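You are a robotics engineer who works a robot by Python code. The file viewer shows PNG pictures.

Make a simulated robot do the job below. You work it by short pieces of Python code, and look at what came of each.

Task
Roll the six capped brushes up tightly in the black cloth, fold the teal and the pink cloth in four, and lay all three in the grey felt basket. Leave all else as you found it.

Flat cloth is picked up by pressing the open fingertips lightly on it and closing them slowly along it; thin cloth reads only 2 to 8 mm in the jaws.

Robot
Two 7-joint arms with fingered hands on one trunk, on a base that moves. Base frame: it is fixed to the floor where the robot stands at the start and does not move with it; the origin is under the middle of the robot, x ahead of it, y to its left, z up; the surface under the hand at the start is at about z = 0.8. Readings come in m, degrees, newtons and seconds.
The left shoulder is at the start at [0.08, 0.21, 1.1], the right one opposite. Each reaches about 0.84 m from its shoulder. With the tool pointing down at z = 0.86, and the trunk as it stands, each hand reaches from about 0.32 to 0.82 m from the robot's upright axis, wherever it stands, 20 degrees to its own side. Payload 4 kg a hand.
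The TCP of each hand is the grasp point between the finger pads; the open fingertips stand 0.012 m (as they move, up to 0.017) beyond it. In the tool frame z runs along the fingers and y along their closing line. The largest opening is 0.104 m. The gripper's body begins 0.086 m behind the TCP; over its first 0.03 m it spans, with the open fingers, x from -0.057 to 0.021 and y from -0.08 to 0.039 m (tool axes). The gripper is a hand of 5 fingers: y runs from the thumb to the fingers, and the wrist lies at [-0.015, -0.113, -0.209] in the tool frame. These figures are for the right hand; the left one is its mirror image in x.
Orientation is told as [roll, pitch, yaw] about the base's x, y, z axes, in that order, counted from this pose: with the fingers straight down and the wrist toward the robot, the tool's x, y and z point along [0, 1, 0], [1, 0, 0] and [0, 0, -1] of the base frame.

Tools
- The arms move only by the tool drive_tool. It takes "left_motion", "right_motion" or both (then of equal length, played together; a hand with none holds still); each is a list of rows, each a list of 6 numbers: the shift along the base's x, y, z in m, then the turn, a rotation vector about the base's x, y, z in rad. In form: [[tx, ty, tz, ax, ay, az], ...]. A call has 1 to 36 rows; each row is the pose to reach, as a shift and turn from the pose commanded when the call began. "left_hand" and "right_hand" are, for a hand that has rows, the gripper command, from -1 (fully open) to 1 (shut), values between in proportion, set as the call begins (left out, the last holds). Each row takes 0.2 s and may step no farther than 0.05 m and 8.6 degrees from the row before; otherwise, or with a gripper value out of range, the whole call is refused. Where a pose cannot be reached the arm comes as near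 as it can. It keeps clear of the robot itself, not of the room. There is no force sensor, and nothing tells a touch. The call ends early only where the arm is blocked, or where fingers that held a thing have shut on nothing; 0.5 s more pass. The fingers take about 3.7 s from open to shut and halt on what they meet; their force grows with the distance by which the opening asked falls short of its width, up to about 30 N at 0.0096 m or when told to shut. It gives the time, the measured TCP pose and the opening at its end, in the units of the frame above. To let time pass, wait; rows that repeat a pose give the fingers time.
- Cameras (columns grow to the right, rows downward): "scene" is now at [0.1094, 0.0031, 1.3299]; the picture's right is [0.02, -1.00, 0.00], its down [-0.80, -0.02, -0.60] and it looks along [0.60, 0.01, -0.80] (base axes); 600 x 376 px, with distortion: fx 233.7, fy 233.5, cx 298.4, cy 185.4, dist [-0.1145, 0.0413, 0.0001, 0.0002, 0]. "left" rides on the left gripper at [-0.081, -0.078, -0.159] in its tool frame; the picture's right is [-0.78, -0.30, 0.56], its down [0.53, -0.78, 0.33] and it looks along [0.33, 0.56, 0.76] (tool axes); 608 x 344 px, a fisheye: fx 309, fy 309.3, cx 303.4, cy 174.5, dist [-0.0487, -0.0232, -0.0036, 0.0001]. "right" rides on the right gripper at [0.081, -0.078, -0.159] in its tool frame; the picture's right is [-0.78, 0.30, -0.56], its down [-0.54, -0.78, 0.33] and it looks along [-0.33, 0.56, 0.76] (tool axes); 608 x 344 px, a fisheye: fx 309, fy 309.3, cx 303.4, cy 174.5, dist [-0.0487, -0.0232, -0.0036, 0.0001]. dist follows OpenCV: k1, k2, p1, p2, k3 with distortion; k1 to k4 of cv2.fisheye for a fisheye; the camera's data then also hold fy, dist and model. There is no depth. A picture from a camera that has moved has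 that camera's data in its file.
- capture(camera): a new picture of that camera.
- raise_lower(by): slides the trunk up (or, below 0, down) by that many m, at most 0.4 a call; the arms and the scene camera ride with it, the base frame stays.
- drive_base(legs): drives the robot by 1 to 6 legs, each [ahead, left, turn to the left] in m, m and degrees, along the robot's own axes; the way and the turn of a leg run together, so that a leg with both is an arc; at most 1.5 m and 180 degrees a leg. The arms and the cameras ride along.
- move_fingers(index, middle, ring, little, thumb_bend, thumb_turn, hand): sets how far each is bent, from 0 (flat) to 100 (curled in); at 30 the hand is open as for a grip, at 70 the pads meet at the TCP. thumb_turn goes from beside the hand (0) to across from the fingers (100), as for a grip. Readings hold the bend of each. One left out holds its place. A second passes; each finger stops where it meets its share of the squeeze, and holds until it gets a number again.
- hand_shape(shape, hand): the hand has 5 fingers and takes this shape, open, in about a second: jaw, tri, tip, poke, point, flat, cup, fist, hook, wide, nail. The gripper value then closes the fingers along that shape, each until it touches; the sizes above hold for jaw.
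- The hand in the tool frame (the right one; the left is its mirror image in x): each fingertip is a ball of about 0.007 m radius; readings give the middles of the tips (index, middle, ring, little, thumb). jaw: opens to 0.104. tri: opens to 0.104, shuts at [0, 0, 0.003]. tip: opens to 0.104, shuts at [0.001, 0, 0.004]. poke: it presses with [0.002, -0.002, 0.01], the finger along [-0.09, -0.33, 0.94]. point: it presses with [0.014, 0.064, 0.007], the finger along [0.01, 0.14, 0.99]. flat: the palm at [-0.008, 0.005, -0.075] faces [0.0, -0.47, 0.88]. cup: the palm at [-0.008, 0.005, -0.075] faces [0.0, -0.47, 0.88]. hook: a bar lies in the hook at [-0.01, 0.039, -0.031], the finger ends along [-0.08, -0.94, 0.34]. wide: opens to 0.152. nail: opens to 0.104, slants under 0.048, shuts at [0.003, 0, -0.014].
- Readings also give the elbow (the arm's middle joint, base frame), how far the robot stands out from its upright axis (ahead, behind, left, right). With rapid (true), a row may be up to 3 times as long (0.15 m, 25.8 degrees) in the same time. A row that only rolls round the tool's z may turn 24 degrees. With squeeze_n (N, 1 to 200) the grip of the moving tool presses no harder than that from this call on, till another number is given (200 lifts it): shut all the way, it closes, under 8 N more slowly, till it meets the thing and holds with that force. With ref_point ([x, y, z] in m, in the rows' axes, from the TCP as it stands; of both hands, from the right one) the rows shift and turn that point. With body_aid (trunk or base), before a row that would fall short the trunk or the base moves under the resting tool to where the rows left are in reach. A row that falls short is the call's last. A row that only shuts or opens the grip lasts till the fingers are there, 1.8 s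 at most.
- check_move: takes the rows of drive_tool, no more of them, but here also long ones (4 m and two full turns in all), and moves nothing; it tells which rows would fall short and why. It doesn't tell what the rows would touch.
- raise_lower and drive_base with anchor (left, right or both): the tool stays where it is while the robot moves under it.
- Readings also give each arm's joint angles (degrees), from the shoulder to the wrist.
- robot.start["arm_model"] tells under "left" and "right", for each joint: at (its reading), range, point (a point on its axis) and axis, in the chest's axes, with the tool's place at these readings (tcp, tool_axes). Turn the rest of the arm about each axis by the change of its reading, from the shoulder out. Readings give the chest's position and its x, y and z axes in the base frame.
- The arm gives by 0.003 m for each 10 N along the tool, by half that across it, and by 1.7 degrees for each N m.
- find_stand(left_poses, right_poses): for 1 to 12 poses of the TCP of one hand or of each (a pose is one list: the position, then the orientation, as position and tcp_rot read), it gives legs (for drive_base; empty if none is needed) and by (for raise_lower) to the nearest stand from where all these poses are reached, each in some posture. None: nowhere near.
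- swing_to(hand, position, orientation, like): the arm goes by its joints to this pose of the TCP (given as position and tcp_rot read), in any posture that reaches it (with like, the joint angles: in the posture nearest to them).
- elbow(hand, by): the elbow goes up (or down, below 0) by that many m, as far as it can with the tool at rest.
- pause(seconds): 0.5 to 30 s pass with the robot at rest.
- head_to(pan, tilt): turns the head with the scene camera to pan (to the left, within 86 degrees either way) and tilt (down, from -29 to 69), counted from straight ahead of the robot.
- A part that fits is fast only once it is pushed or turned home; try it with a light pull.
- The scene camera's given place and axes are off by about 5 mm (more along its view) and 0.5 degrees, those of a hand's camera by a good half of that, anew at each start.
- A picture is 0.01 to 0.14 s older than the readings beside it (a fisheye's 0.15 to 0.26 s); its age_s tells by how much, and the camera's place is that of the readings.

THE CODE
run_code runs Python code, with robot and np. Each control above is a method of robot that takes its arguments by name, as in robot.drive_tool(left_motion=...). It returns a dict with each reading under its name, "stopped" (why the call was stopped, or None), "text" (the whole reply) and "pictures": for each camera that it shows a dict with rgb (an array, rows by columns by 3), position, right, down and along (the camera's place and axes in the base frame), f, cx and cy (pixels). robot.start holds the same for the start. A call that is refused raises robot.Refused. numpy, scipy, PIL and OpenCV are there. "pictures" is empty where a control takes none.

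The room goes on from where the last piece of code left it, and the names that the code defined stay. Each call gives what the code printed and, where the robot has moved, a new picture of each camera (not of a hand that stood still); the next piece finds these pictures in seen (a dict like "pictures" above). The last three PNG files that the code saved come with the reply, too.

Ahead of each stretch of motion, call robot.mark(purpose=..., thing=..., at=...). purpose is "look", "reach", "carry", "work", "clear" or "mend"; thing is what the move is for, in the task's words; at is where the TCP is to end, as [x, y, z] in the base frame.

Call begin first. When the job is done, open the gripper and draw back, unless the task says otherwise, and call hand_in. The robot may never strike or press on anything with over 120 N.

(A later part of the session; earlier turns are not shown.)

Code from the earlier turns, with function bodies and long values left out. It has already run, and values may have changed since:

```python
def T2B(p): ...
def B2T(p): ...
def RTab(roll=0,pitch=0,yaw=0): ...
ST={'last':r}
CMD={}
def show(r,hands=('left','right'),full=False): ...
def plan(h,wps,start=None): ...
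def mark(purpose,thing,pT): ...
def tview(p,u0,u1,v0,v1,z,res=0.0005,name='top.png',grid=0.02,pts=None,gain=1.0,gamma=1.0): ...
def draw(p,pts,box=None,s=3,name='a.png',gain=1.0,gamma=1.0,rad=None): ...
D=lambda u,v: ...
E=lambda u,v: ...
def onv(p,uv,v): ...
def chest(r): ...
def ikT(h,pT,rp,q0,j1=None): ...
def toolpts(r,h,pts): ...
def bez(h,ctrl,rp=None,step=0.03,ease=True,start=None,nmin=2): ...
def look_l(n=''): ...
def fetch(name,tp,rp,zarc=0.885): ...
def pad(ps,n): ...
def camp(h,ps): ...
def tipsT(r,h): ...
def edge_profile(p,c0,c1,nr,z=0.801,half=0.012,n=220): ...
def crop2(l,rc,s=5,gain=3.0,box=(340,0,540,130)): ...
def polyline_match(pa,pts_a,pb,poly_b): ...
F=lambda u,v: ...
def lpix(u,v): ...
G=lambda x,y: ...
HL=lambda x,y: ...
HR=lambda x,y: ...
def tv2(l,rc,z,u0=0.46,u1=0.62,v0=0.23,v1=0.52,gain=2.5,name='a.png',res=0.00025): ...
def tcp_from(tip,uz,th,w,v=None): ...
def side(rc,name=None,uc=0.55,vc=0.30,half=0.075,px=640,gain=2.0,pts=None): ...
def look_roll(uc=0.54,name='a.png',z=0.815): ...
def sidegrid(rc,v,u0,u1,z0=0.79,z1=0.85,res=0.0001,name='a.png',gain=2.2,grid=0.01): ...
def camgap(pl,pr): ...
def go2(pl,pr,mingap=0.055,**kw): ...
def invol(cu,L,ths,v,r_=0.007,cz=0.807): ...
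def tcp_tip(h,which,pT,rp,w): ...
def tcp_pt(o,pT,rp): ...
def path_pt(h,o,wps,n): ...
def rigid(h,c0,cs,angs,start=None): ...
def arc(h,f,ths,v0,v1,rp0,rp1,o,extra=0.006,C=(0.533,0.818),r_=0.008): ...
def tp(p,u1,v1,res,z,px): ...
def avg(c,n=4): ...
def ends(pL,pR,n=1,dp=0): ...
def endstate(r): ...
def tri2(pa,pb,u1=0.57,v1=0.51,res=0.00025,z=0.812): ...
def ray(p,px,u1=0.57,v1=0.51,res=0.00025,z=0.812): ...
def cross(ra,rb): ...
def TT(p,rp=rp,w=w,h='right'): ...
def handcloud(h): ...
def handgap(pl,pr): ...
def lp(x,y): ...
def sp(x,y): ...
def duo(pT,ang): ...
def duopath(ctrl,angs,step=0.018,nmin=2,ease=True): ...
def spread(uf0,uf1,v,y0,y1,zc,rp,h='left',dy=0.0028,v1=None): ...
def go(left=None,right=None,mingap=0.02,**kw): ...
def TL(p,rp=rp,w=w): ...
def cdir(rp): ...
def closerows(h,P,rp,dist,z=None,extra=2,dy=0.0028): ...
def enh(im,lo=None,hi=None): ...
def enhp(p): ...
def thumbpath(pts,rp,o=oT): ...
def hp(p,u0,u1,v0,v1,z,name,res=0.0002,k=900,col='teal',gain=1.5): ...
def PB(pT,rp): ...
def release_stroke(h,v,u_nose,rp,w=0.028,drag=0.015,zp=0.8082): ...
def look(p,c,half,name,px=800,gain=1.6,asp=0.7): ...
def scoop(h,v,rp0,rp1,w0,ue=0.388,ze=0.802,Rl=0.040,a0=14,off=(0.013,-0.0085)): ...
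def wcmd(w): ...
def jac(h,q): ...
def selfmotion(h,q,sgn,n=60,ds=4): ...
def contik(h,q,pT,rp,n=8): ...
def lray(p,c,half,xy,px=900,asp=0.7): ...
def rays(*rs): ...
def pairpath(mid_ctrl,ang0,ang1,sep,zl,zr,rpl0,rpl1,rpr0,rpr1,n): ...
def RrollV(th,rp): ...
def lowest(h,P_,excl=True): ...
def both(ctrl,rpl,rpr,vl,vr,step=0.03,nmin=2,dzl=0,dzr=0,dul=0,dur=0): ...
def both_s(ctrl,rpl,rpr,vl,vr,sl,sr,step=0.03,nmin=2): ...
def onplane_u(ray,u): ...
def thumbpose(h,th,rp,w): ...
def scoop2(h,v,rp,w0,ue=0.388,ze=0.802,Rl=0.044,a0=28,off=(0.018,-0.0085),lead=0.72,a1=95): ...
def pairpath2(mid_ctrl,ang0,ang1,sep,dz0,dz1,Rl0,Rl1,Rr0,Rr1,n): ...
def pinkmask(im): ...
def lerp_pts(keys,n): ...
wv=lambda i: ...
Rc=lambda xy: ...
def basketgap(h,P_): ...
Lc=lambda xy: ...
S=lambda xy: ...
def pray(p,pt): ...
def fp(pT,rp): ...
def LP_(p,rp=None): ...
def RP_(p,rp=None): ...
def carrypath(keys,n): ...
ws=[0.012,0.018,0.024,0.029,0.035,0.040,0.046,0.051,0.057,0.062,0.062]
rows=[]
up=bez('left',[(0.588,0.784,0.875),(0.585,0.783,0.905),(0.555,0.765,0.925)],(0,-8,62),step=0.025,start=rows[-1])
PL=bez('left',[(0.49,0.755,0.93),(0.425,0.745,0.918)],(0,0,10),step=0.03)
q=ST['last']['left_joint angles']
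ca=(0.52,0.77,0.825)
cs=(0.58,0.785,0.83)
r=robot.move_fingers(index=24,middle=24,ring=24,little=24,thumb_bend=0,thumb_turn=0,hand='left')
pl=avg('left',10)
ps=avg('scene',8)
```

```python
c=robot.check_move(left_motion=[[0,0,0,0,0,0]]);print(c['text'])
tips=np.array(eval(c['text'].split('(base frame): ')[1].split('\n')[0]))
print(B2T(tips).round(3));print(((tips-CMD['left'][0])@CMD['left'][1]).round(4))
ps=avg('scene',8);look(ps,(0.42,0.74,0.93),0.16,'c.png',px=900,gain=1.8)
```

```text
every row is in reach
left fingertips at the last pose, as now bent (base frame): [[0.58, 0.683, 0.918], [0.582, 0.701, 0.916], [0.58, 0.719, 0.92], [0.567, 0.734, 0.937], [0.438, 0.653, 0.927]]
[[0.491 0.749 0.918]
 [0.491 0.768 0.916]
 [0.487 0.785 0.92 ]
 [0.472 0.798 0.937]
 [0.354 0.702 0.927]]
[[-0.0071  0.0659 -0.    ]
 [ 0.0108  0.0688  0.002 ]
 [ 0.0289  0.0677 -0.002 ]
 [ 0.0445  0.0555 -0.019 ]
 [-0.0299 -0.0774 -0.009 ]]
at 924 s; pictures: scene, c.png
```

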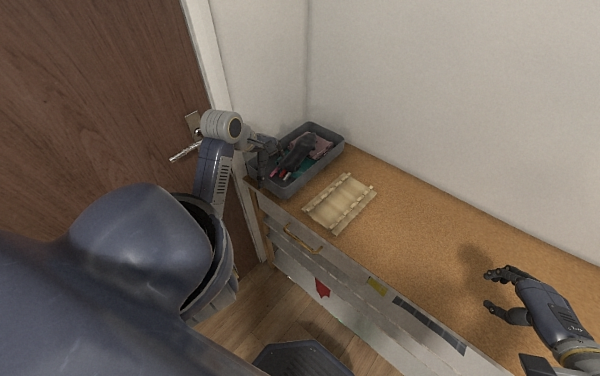

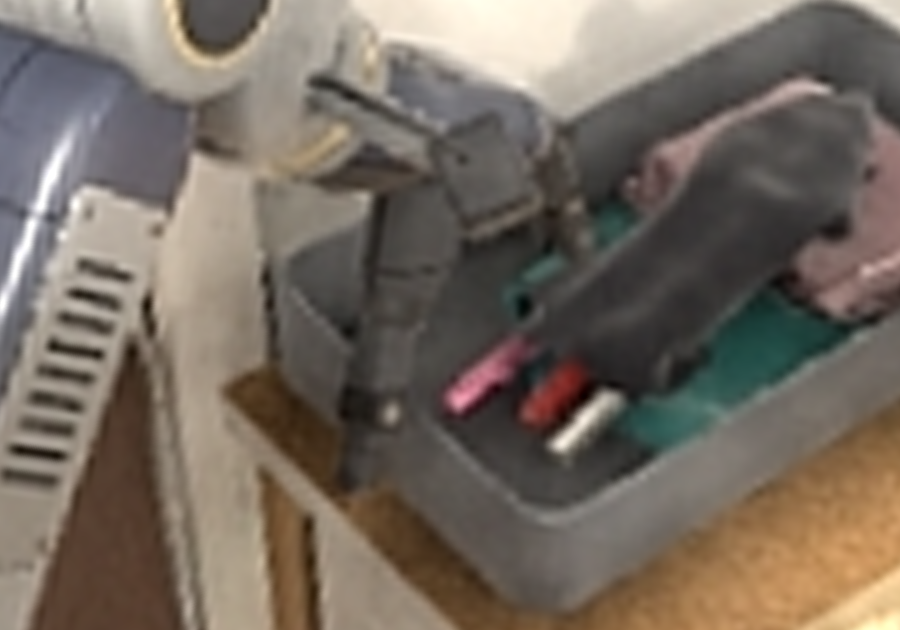

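```python
oRing=np.array((0.029,0.0678,-0.0025));oMid=np.array((0.0112,0.069,0.0018));oIdx=np.array((-0.0075,0.0659,0.0))
def FP(o,p,rp): return (T2B(tcp_pt(o,p,rp)),RTab(*rp))
def alltips(P):
    p,R=P;return B2T(p+np.array([oIdx,oMid,oRing,(0.0443,0.0555,-0.0188),(-0.0295,-0.0773,-0.009)])@R.T).round(3)
rp=(-8,10,14)
a=FP(oRing,(0.449,0.7925,0.816),rp);print(B2T(a[0]).round(3));print(alltips(a))
h=FP(oRing,(0.452,0.7925,0.872),rp)
PL=bez('left',[B2T(h[0])+(0.003,0,0.015),B2T(h[0])],rp,step=0.018)
print(contik('left',ST['last']['left_joint angles'],B2T(h[0]),rp).round(0),contik('left',ST['last']['left_joint angles'],B2T(a[0]),rp).round(0))
PL+=plan('left',[(B2T(FP(oRing,(0.450,0.7925,0.84),rp)[0]),rp,0.017)],start=PL[-1])
c=go(left=PL,check=True)
mark('mend','brushes',B2T(a[0]))
r=go(left=PL,full=True);print(r['stands out']);print(tipsT(r,'left').round(4))
pl=avg('left',10);ps=avg('scene',8)
look(pl,(0.47,0.775,0.83),0.075,'a.png',px=1000,gain=3.0)
look(ps,(0.47,0.77,0.84),0.10,'c.png',px=900,gain=1.8)
```

```text
[0.392 0.748 0.829]
[[0.456 0.757 0.819]
 [0.454 0.775 0.814]
 [0.449 0.792 0.816]
 [0.435 0.807 0.832]
 [0.327 0.703 0.856]]
[  75.   36.  -35.  100.   39. -103.   -7.] [ 77.  28. -37.  97.  35. -95. -13.]
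6 rows every row is in reach
left fingertips at the last pose, as now bent (base frame): [[0.547, 0.695, 0.843], [0.547, 0.713, 0.838], [0.544, 0.731, 0.84], [0.533, 0.747, 0.856], [0.412, 0.657, 0.88]]
t 925.3 stopped: None
  left T [0.392  0.7482 0.8534] rpy [-8.   9.9 14.2] w 0.1391 err mm [-0.5 -0.   0.1] q [75.9, 30.9, -35.1, 99.5, 35.9, -99.3, -10.4] elb [0.1  0.65 0.89]
    tips [[-0.0078, 0.0659, -0.0002], [0.0112, 0.0696, 0.0017], [0.029, 0.0678, -0.0025], [0.0443, 0.0581, -0.0182], [-0.061, -0.0754, -0.024]] [24.0, 24.0, 24.0, 29.0, 0.0, 59.0]
[0.52, 0.27, 0.53, 0.34]
[[0.4571 0.7567 0.8433]
 [0.4553 0.7754 0.8382]
 [0.4494 0.7927 0.8402]
 [0.4381 0.8077 0.8551]
 [0.3394 0.676  0.8981]]
at 925 s; pictures: scene, left, a.png, c.png
```

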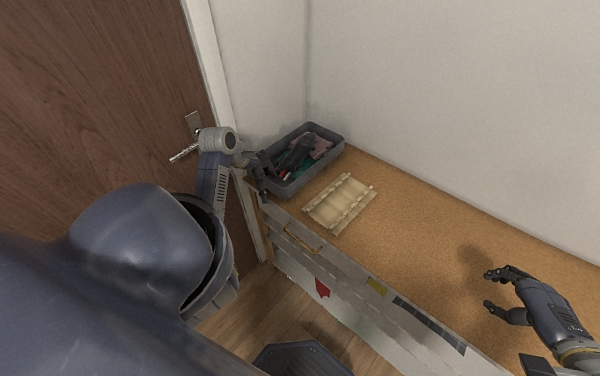

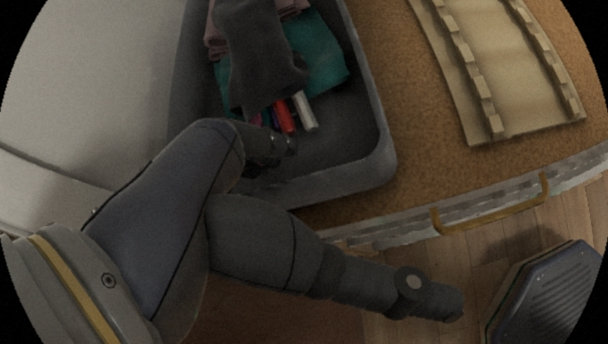

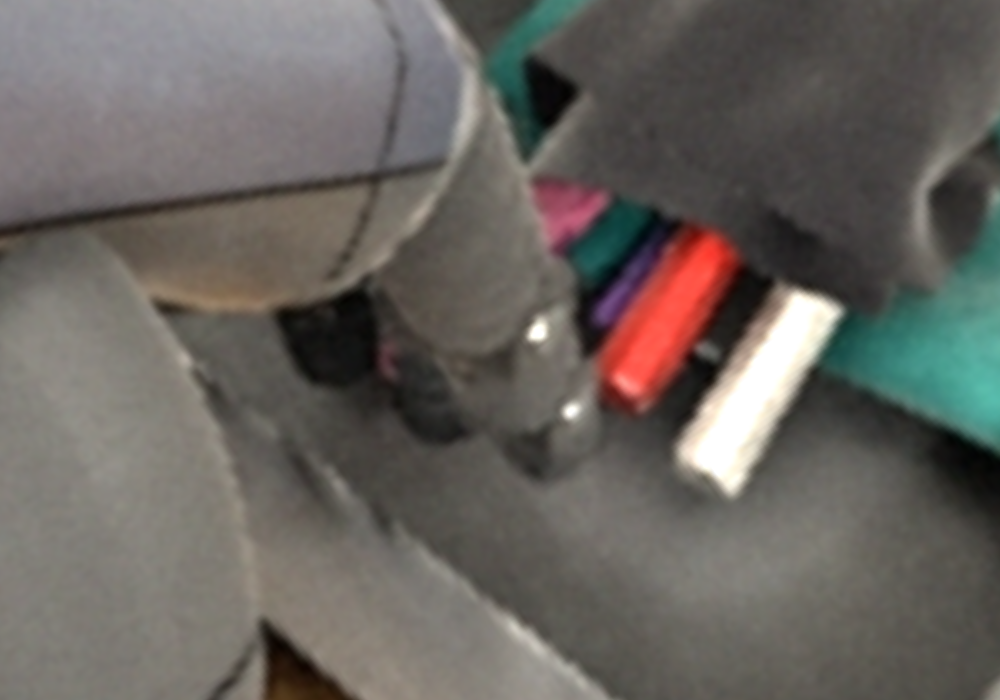

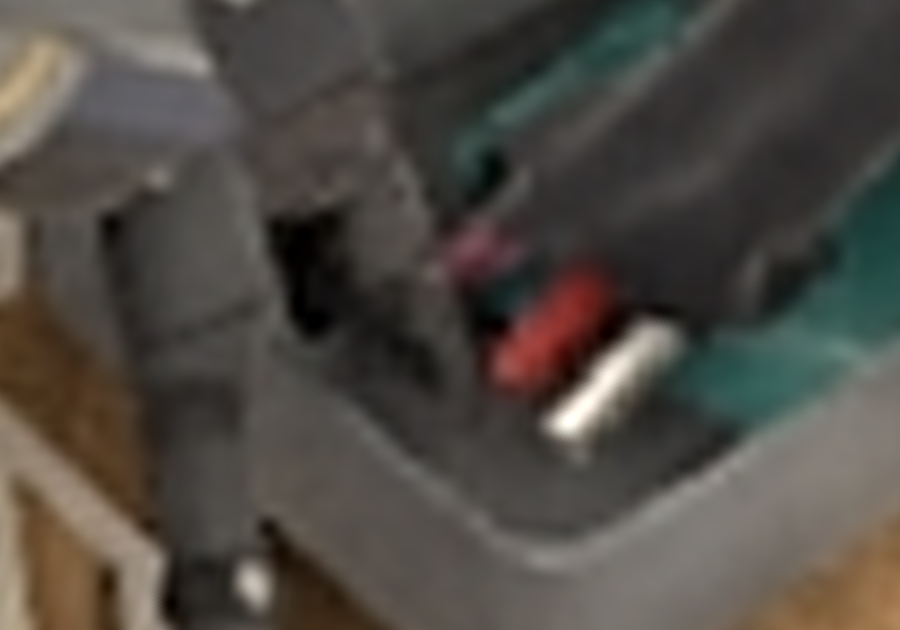

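```python
keys=[((0.452,0.7925,0.828),10),((0.452,0.7925,0.817),10),((0.458,0.7925,0.8162),9),((0.466,0.7927,0.8162),8),((0.474,0.793,0.8165),7),((0.482,0.7933,0.8175),6),((0.489,0.7937,0.819),5),((0.495,0.794,0.8205),4)]
PL=[FP(oRing,p,(-8,pit,14-0.8*i)) for i,(p,pit) in enumerate(keys)]
print(alltips(PL[-1]))
r=go(left=PL,full=True);print(r['stands out']);print(tipsT(r,'left').round(4))
pl=avg('left',10);ps=avg('scene',8)
look(pl,(0.54,0.775,0.83),0.11,'a.png',px=1000,gain=3.0)
look(ps,(0.58,0.785,0.83),0.16,'c.png',px=1000,gain=1.8)
```

```text
[[0.499 0.758 0.823]
 [0.499 0.776 0.819]
 [0.495 0.794 0.82 ]
 [0.481 0.81  0.835]
 [0.361 0.717 0.845]]
t 927.4 stopped: None
  left T [0.4317 0.7555 0.8272] rpy [-8.   4.2  8.7] w 0.1475 err mm [-0.7  0.1  0.4] q [74.6, 30.5, -36.8, 91.8, 39.0, -87.6, -18.0] elb [0.1  0.64 0.89]
    tips [[-0.0078, 0.0659, -0.0002], [0.0112, 0.0696, 0.0017], [0.029, 0.0678, -0.0025], [0.0454, 0.062, -0.0217], [-0.0891, -0.0661, -0.0479]] [24.0, 24.0, 24.0, 23.0, 1.0, 32.0]
[0.52, 0.27, 0.53, 0.34]
[[0.498  0.7578 0.8237]
 [0.4985 0.7766 0.8189]
 [0.4941 0.7944 0.8207]
 [0.4867 0.8124 0.8378]
 [0.3832 0.6655 0.8917]]
at 927 s; pictures: scene, left, a.png, c.png
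```

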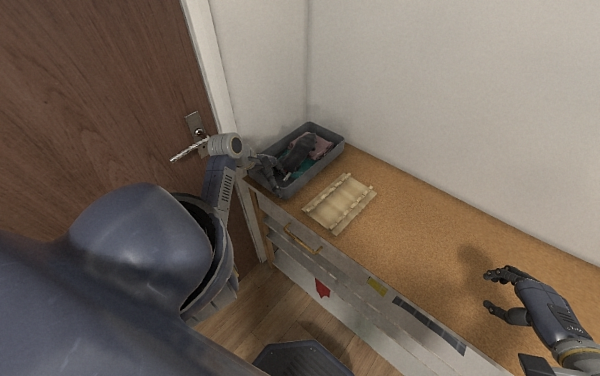

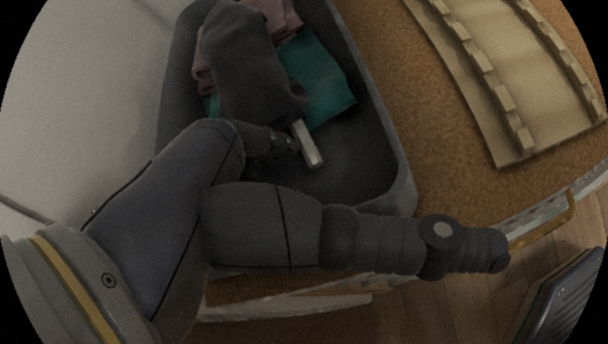

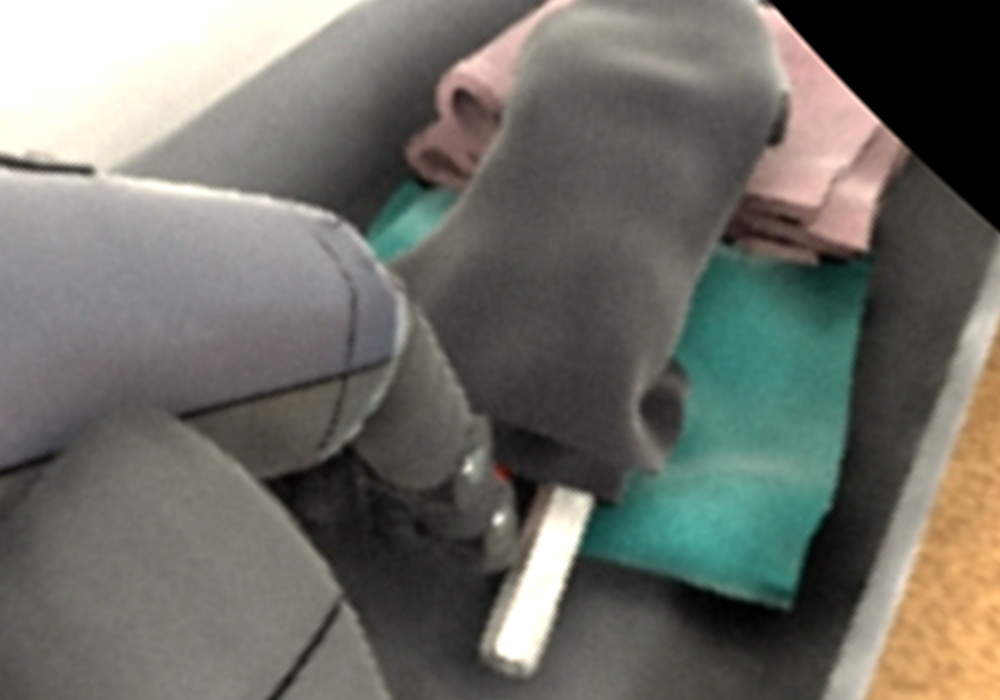

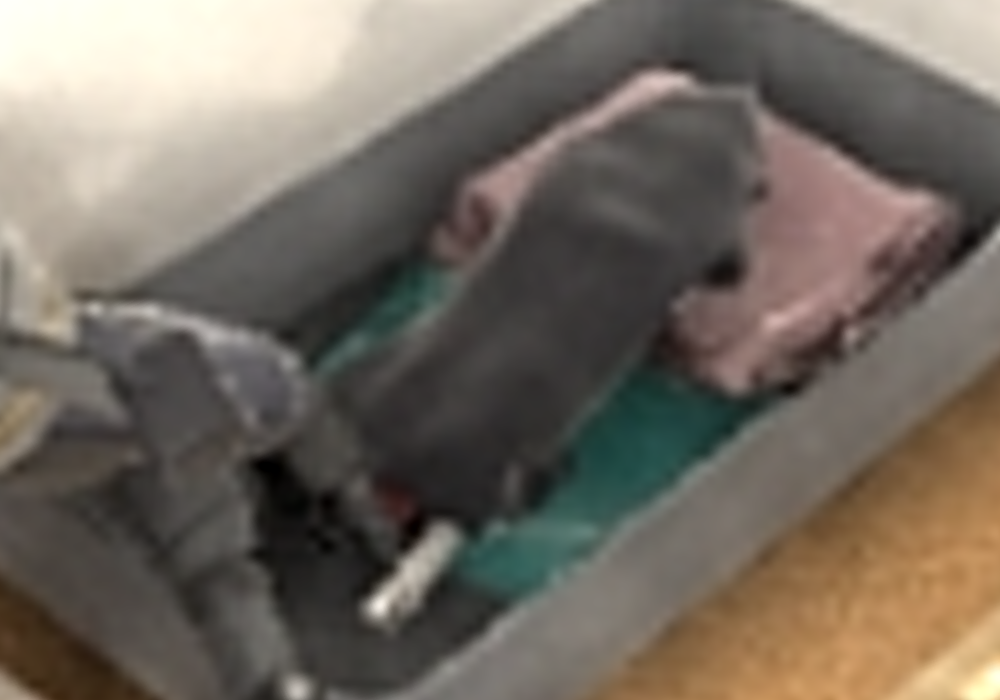

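```python
keys=[((0.501,0.7755,0.8215),(-7,-2,8)),((0.506,0.7755,0.823),(-6,-8,7)),((0.511,0.776,0.8238),(-5,-13,7)),((0.517,0.7765,0.8242),(-5,-16,7)),((0.523,0.777,0.8246),(-5,-17,7))]
PL=[FP(oMid,p,rp) for p,rp in keys]
r=go(left=PL,full=True);print(r['stands out']);print(tipsT(r,'left').round(4))
pl=avg('left',10);ps=avg('scene',8)
look(pl,(0.55,0.775,0.83),0.11,'a.png',px=1000,gain=3.0)
look(ps,(0.58,0.785,0.83),0.16,'c.png',px=1000,gain=1.8)
```

```text
t 928.9 stopped: None
  left T [0.4568 0.758  0.8077] rpy [ -5.1 -17.2   7.1] w 0.1575 err mm [-1.2  0.   0.6] q [79.7, 15.9, -34.0, 93.7, 46.3, -66.0, -39.3] elb [0.08 0.57 0.87]
    tips [[-0.0078, 0.0659, -0.0002], [0.0112, 0.0696, 0.0017], [0.029, 0.0678, -0.0025], [0.0454, 0.062, -0.0217], [-0.1059, -0.0485, -0.0815]] [24.0, 24.0, 24.0, 22.0, 3.0, 9.0]
[0.53, 0.27, 0.53, 0.34]
[[0.52   0.758  0.828 ]
 [0.5222 0.7772 0.8257]
 [0.5175 0.7949 0.8277]
 [0.5046 0.8114 0.8428]
 [0.3964 0.6515 0.8799]]
at 929 s; pictures: scene, left, a.png, c.png
```

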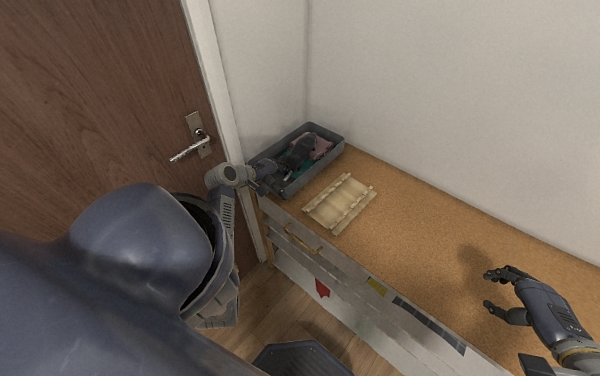

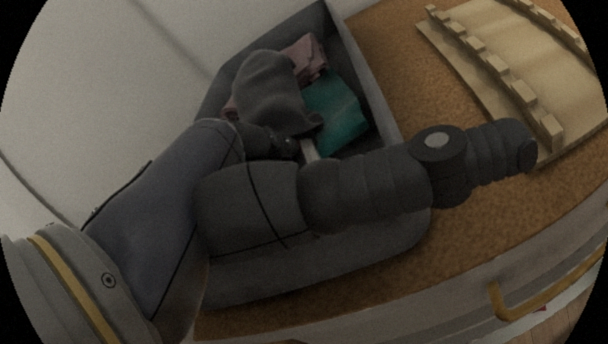

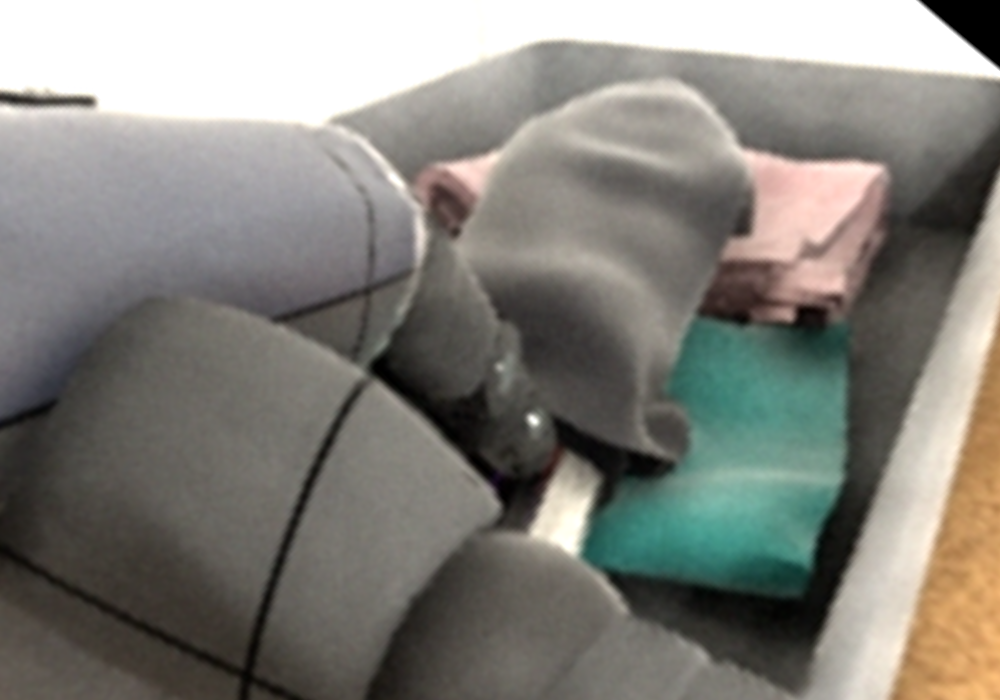

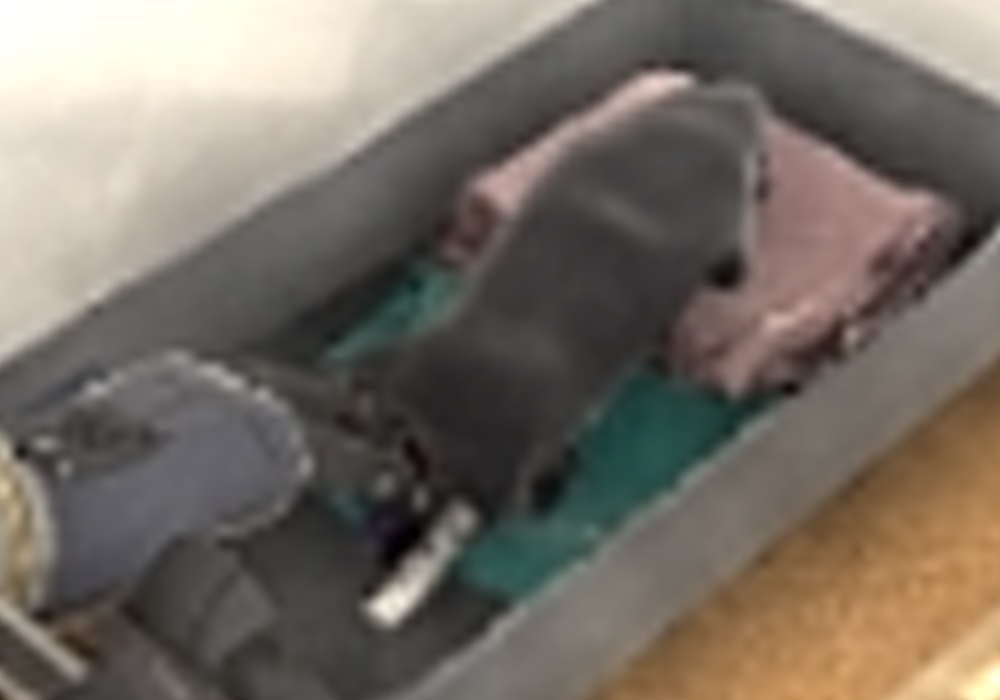

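```python
keys=[((0.517,0.7765,0.8265),(-5,-16,7)),((0.507,0.776,0.830),(-5,-12,7)),((0.493,0.774,0.836),(-4,-7,8)),((0.477,0.768,0.841),(-3,-1,9)),((0.463,0.761,0.840),(-2,5,10)),((0.459,0.758,0.832),(-1,7,10))]
PL=[FP(oMid,p,rp) for p,rp in keys]
r=go(left=PL,full=True);print(r['stands out']);print(tipsT(r,'left').round(4))
pl=avg('left',14);ps=avg('scene',10)
print(B2T(pl['position']))
look(pl,(0.515,0.77,0.825),0.06,'a.png',px=1000,gain=3.2)
tview(pl,0.44,0.64,0.68,0.86,0.82,res=0.00025,name='b.png',gain=2.8,gamma=0.85)
look(ps,(0.53,0.775,0.825),0.09,'c.png',px=900,gain=2.0)
```

```text
t 930.6 stopped: None
  left T [0.3932 0.7348 0.8426] rpy [-1.1  6.9 10. ] w 0.1596 err mm [-0.5 -0.3  0.2] q [77.2, 25.6, -39.3, 104.9, 30.3, -95.3, -16.3] elb [0.09 0.62 0.88]
    tips [[-0.0078, 0.0659, -0.0002], [0.0112, 0.0696, 0.0017], [0.029, 0.0678, -0.0025], [0.0454, 0.062, -0.0217], [-0.107, -0.0452, -0.0902]] [24.0, 24.0, 24.0, 22.0, 2.0, 0.0]
[0.52, 0.27, 0.5, 0.34]
[[0.459  0.7385 0.835 ]
 [0.4591 0.7578 0.8323]
 [0.4547 0.7752 0.8364]
 [0.4483 0.7911 0.8558]
 [0.3782 0.6253 0.9396]]
[0.3503 0.6492 1.0084]
at 931 s; pictures: scene, left, a.png, b.png, c.png
```

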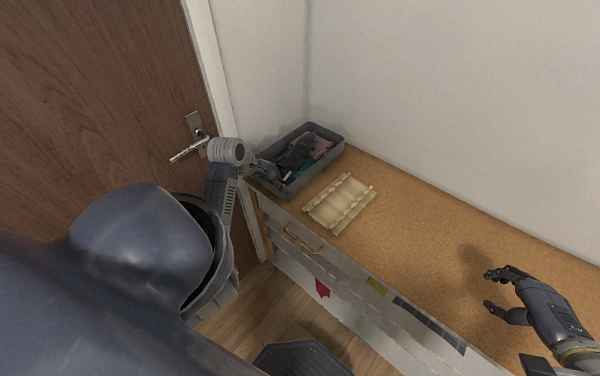

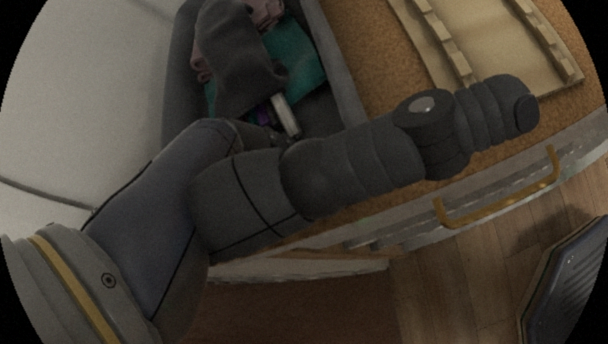

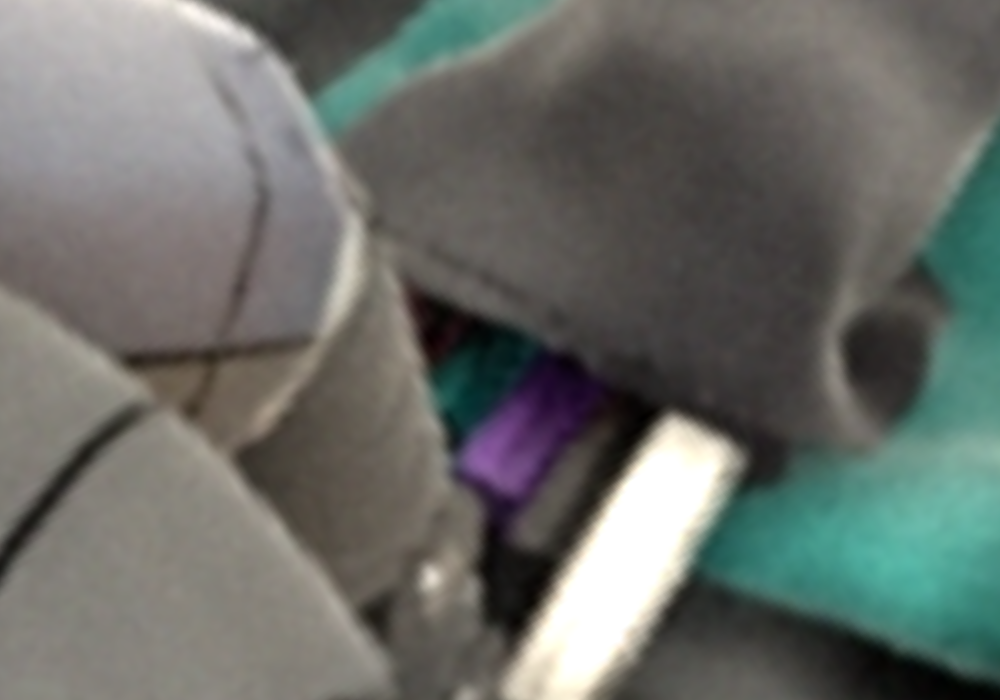

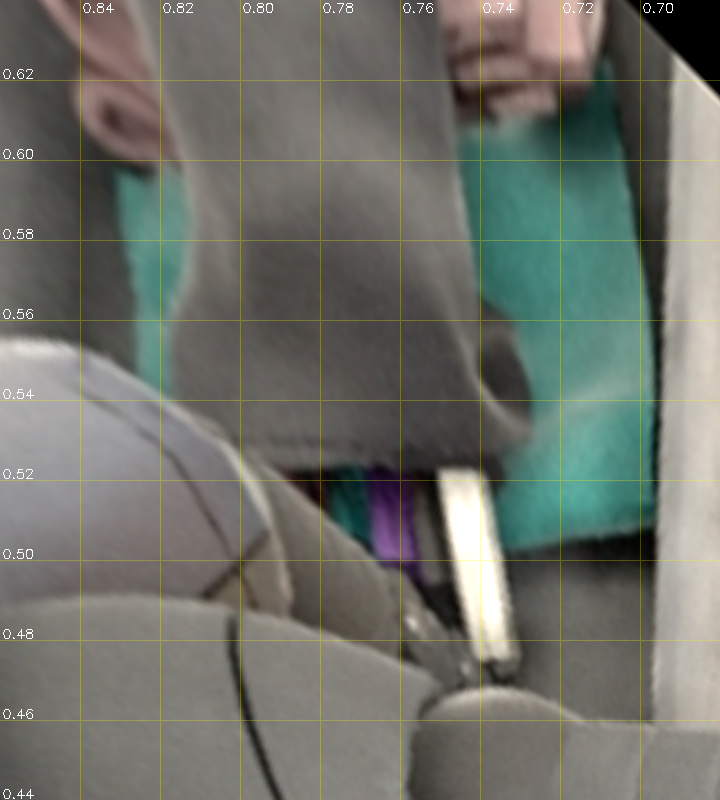

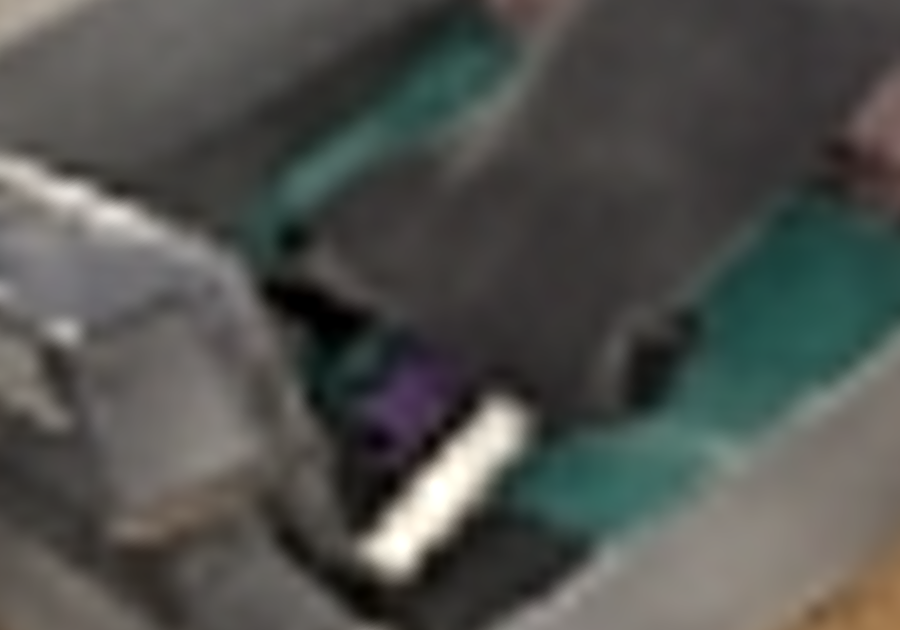

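```python
keys=[((0.461,0.7575,0.822),(-5,7,10)),((0.464,0.7575,0.8165),(-8,6,10)),((0.473,0.758,0.8165),(-8,4,9)),((0.482,0.7585,0.8165),(-8,1,8)),((0.490,0.759,0.817),(-8,-3,7)),((0.498,0.7595,0.8175),(-8,-7,7)),((0.505,0.760,0.8183),(-8,-11,7)),((0.511,0.7605,0.819),(-8,-14,7)),((0.516,0.761,0.8195),(-8,-16,7)),((0.521,0.7615,0.820),(-8,-17,7))]
PL=[FP(oMid,p,rp) for p,rp in keys]
print(alltips(PL[1])[:3],alltips(PL[-1])[:3])
r=go(left=PL,full=True);print(r['stands out']);print(tipsT(r,'left').round(4))
pl=avg('left',10);ps=avg('scene',8)
look(pl,(0.55,0.765,0.83),0.10,'a.png',px=1000,gain=3.0)
look(ps,(0.58,0.785,0.83),0.16,'c.png',px=1000,gain=1.8)
```

```text
[[0.465 0.739 0.821]
 [0.464 0.758 0.816]
 [0.46  0.775 0.818]] [[0.519 0.743 0.823]
 [0.521 0.762 0.82 ]
 [0.517 0.779 0.821]]
t 933.1 stopped: None
  left T [0.4557 0.7428 0.8038] rpy [ -8.2 -17.2   7.1] w 0.1588 err mm [-0.2  0.2  0.8] q [79.1, 14.6, -33.0, 94.0, 47.9, -67.5, -39.2] elb [0.08 0.57 0.86]
    tips [[-0.0071, 0.0645, -0.0008], [0.0112, 0.0696, 0.0017], [0.029, 0.0678, -0.0025], [0.0454, 0.062, -0.0217], [-0.107, -0.0452, -0.0902]] [25.0, 24.0, 24.0, 22.0, 2.0, 0.0]
[0.53, 0.27, 0.52, 0.34]
[[0.5171 0.7435 0.8246]
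 [0.5213 0.7619 0.8212]
 [0.5168 0.7797 0.8223]
 [0.5041 0.7973 0.8365]
 [0.3937 0.6413 0.8903]]
at 934 s; pictures: scene, left, a.png, c.png
```

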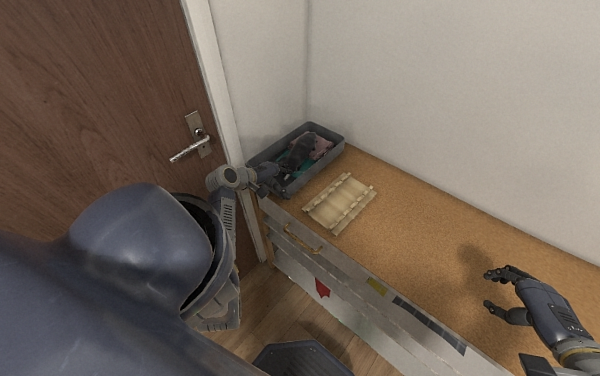

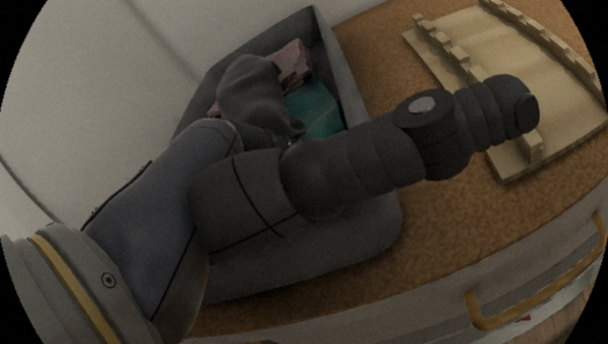

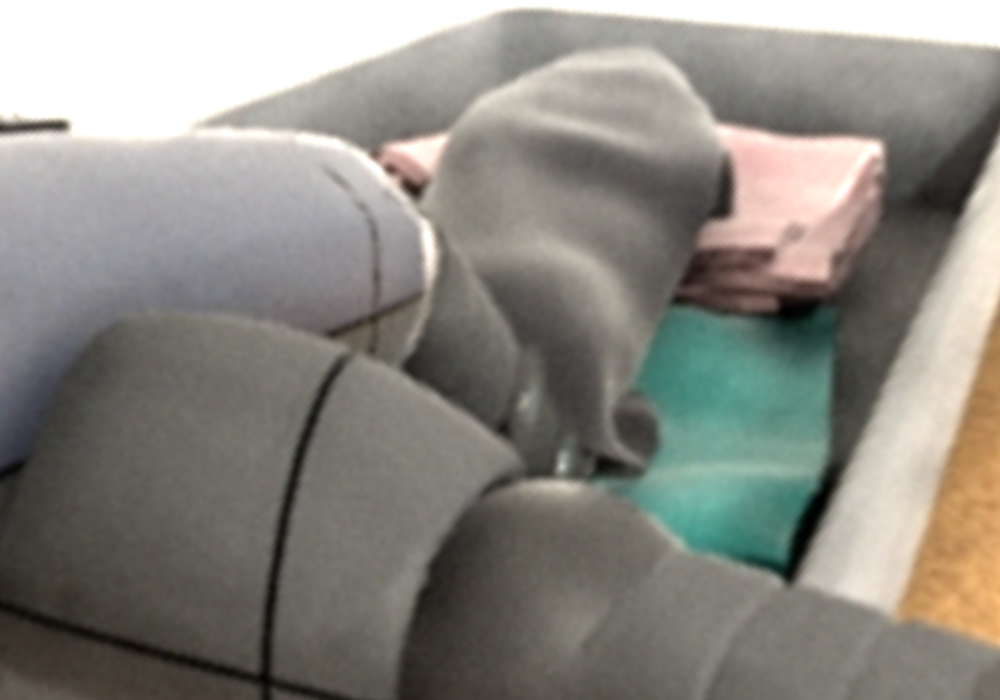

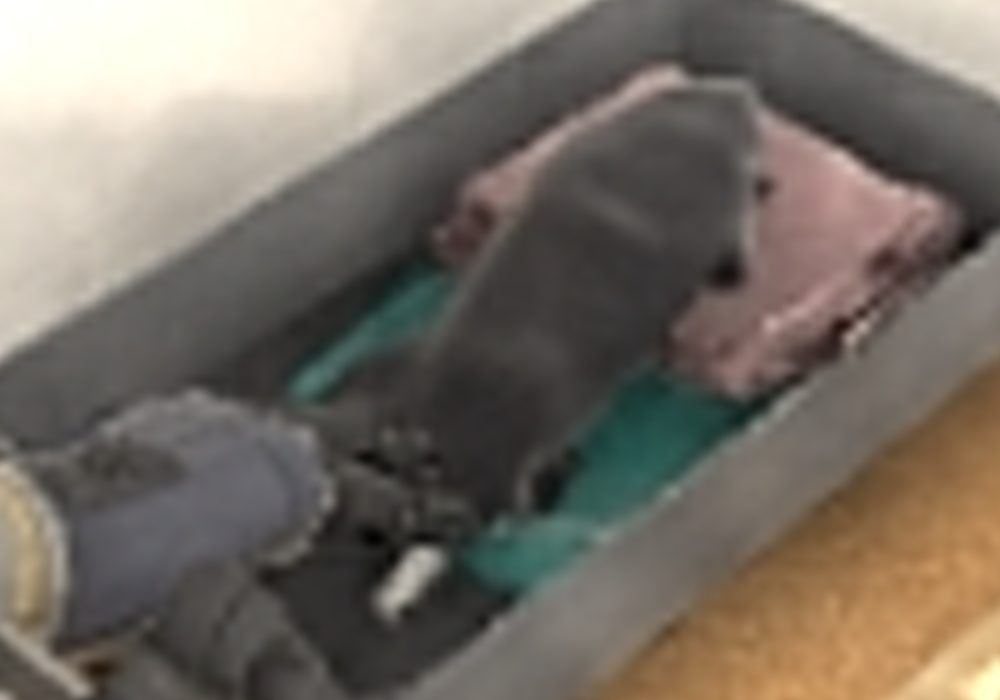

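```python
keys=[((0.517,0.7615,0.825),(-8,-16,7)),((0.508,0.761,0.832),(-7,-12,7)),((0.494,0.758,0.839),(-6,-7,8)),((0.478,0.752,0.842),(-3,-1,9)),((0.464,0.745,0.840),(0,5,10)),((0.459,0.741,0.834),(0,7,10))]
PL=[FP(oMid,p,rp) for p,rp in keys]
r=go(left=PL,full=True);print(r['stands out']);print(tipsT(r,'left').round(4))
pl=avg('left',14);ps=avg('scene',14)
print(B2T(pl['position']))
ca=(0.51,0.76,0.825);cs=(0.52,0.77,0.825)
look(pl,ca,0.06,'a.png',px=1000,gain=3.2)
tview(pl,0.44,0.64,0.68,0.86,0.82,res=0.00025,name='b.png',gain=2.8,gamma=0.85)
look(ps,cs,0.09,'c.png',px=900,gain=2.0)
```

```text
t 935.9 stopped: None
  left T [0.3927 0.7183 0.8445] rpy [ 0.1  7.2 10. ] w 0.16 err mm [-1.   0.2  0.3] q [75.9, 23.7, -40.4, 108.0, 27.2, -96.3, -14.6] elb [0.09 0.61 0.88]
    tips [[-0.0076, 0.0672, -0.0005], [0.0112, 0.0696, 0.0017], [0.0292, 0.0687, -0.0032], [0.0454, 0.062, -0.0217], [-0.107, -0.0452, -0.0902]] [24.0, 24.0, 24.0, 22.0, 2.0, 0.0]
[0.52, 0.27, 0.49, 0.34]
[[0.4598 0.7225 0.8366]
 [0.4586 0.7413 0.8341]
 [0.4552 0.759  0.8391]
 [0.4481 0.7742 0.8583]
 [0.3783 0.607  0.9395]]
[0.3512 0.6295 1.0089]
at 936 s; pictures: scene, left, a.png, b.png, c.png
```

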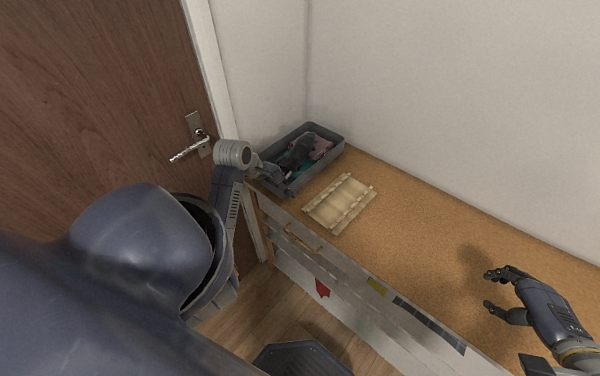

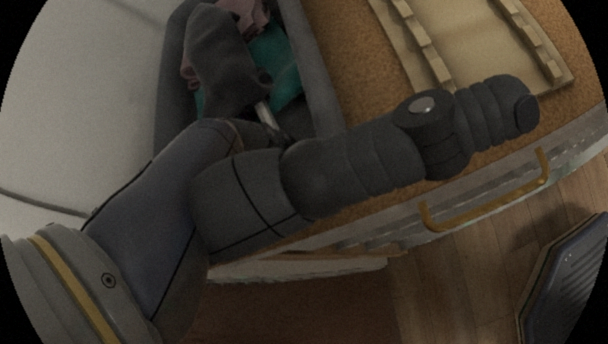

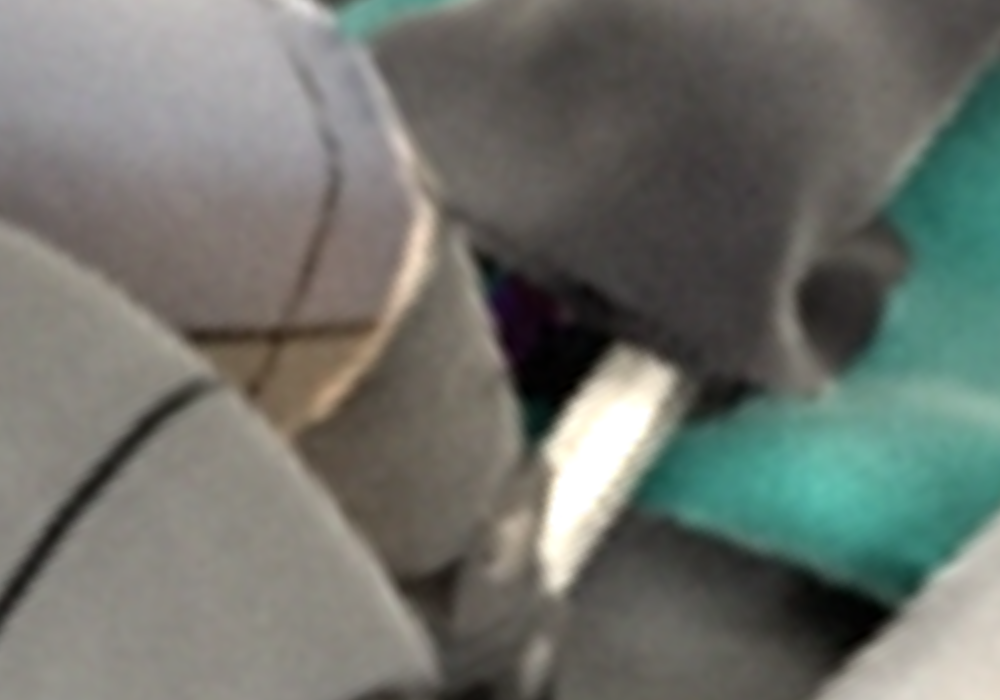

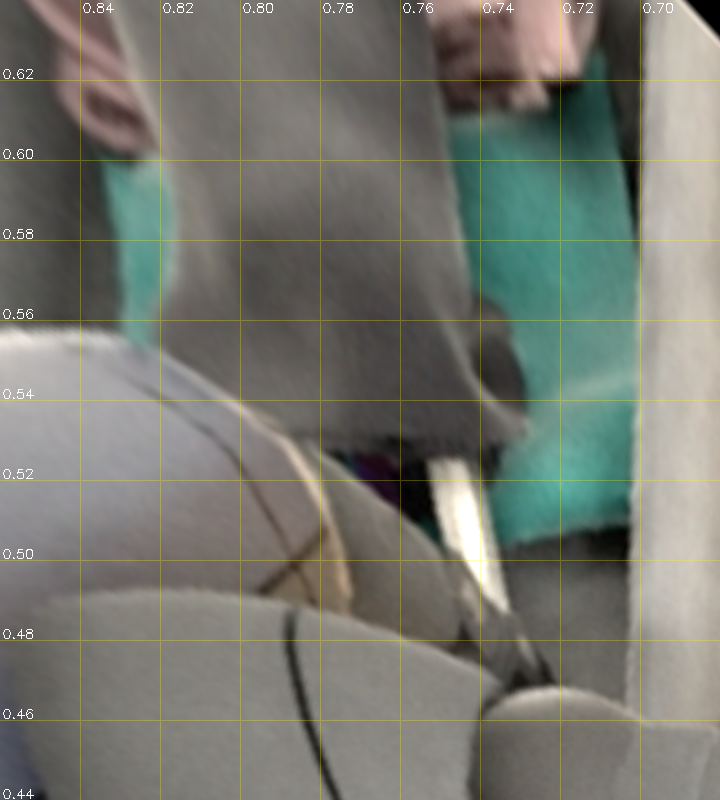

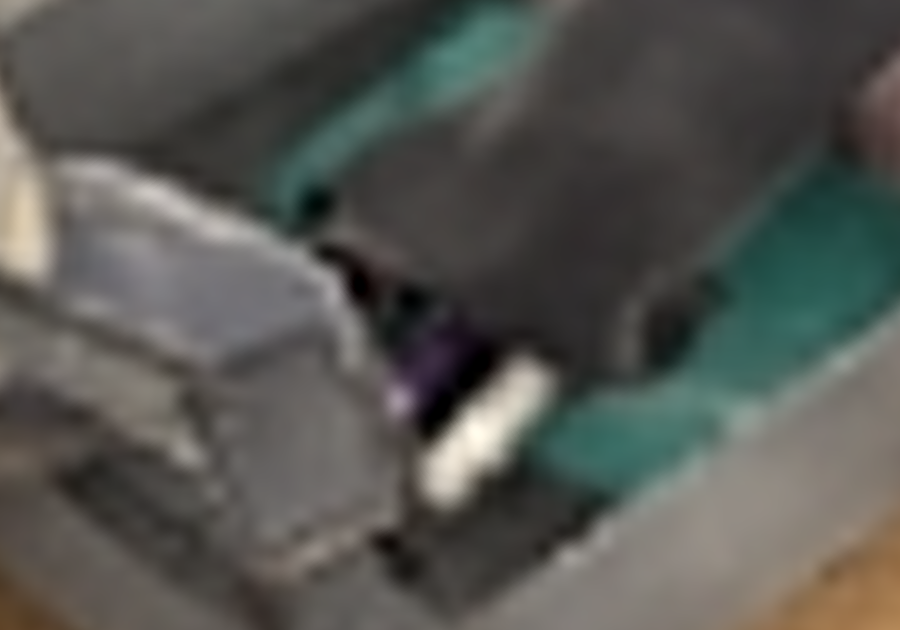

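```python
oIdx=np.array((-0.0076,0.0672,-0.0005))
keys=[((0.461,0.7405,0.822),(4,7,8)),((0.464,0.7405,0.8135),(5,7,7)),((0.472,0.741,0.8128),(5,6,6)),((0.480,0.7418,0.8128),(5,4,6)),((0.488,0.7426,0.8128),(5,2,6)),((0.496,0.7434,0.813),(5,-1,6))]
PL=[FP(oIdx,p,rp) for p,rp in keys]
print(alltips(PL[-1])[:3])
r=go(left=PL,full=True);print(r['stands out']);print(tipsT(r,'left').round(4))
pl=avg('left',10);ps=avg('scene',12)
look(pl,(0.52,0.755,0.82),0.06,'a.png',px=1000,gain=3.2)
look(ps,cs,0.09,'c.png',px=900,gain=2.0)
```

```text
[[0.496 0.743 0.813]
 [0.496 0.762 0.812]
 [0.493 0.78  0.818]]
t 937.5 stopped: None
  left T [0.428  0.7435 0.8125] rpy [ 5.1 -1.2  6.1] w 0.16 err mm [-0.4 -0.4  0.5] q [76.9, 19.2, -40.8, 101.9, 26.1, -79.4, -26.1] elb [0.09 0.59 0.87]
    tips [[-0.0076, 0.0672, -0.0005], [0.0112, 0.0696, 0.0017], [0.0292, 0.0687, -0.0032], [0.0454, 0.062, -0.0217], [-0.107, -0.0452, -0.0902]] [24.0, 24.0, 24.0, 22.0, 2.0, 0.0]
[0.52, 0.27, 0.5, 0.34]
[[0.4956 0.7431 0.8137]
 [0.496  0.7621 0.8133]
 [0.4931 0.7794 0.8197]
 [0.4845 0.7931 0.8394]
 [0.3936 0.6246 0.8919]]
at 938 s; pictures: scene, left, a.png, c.png
```

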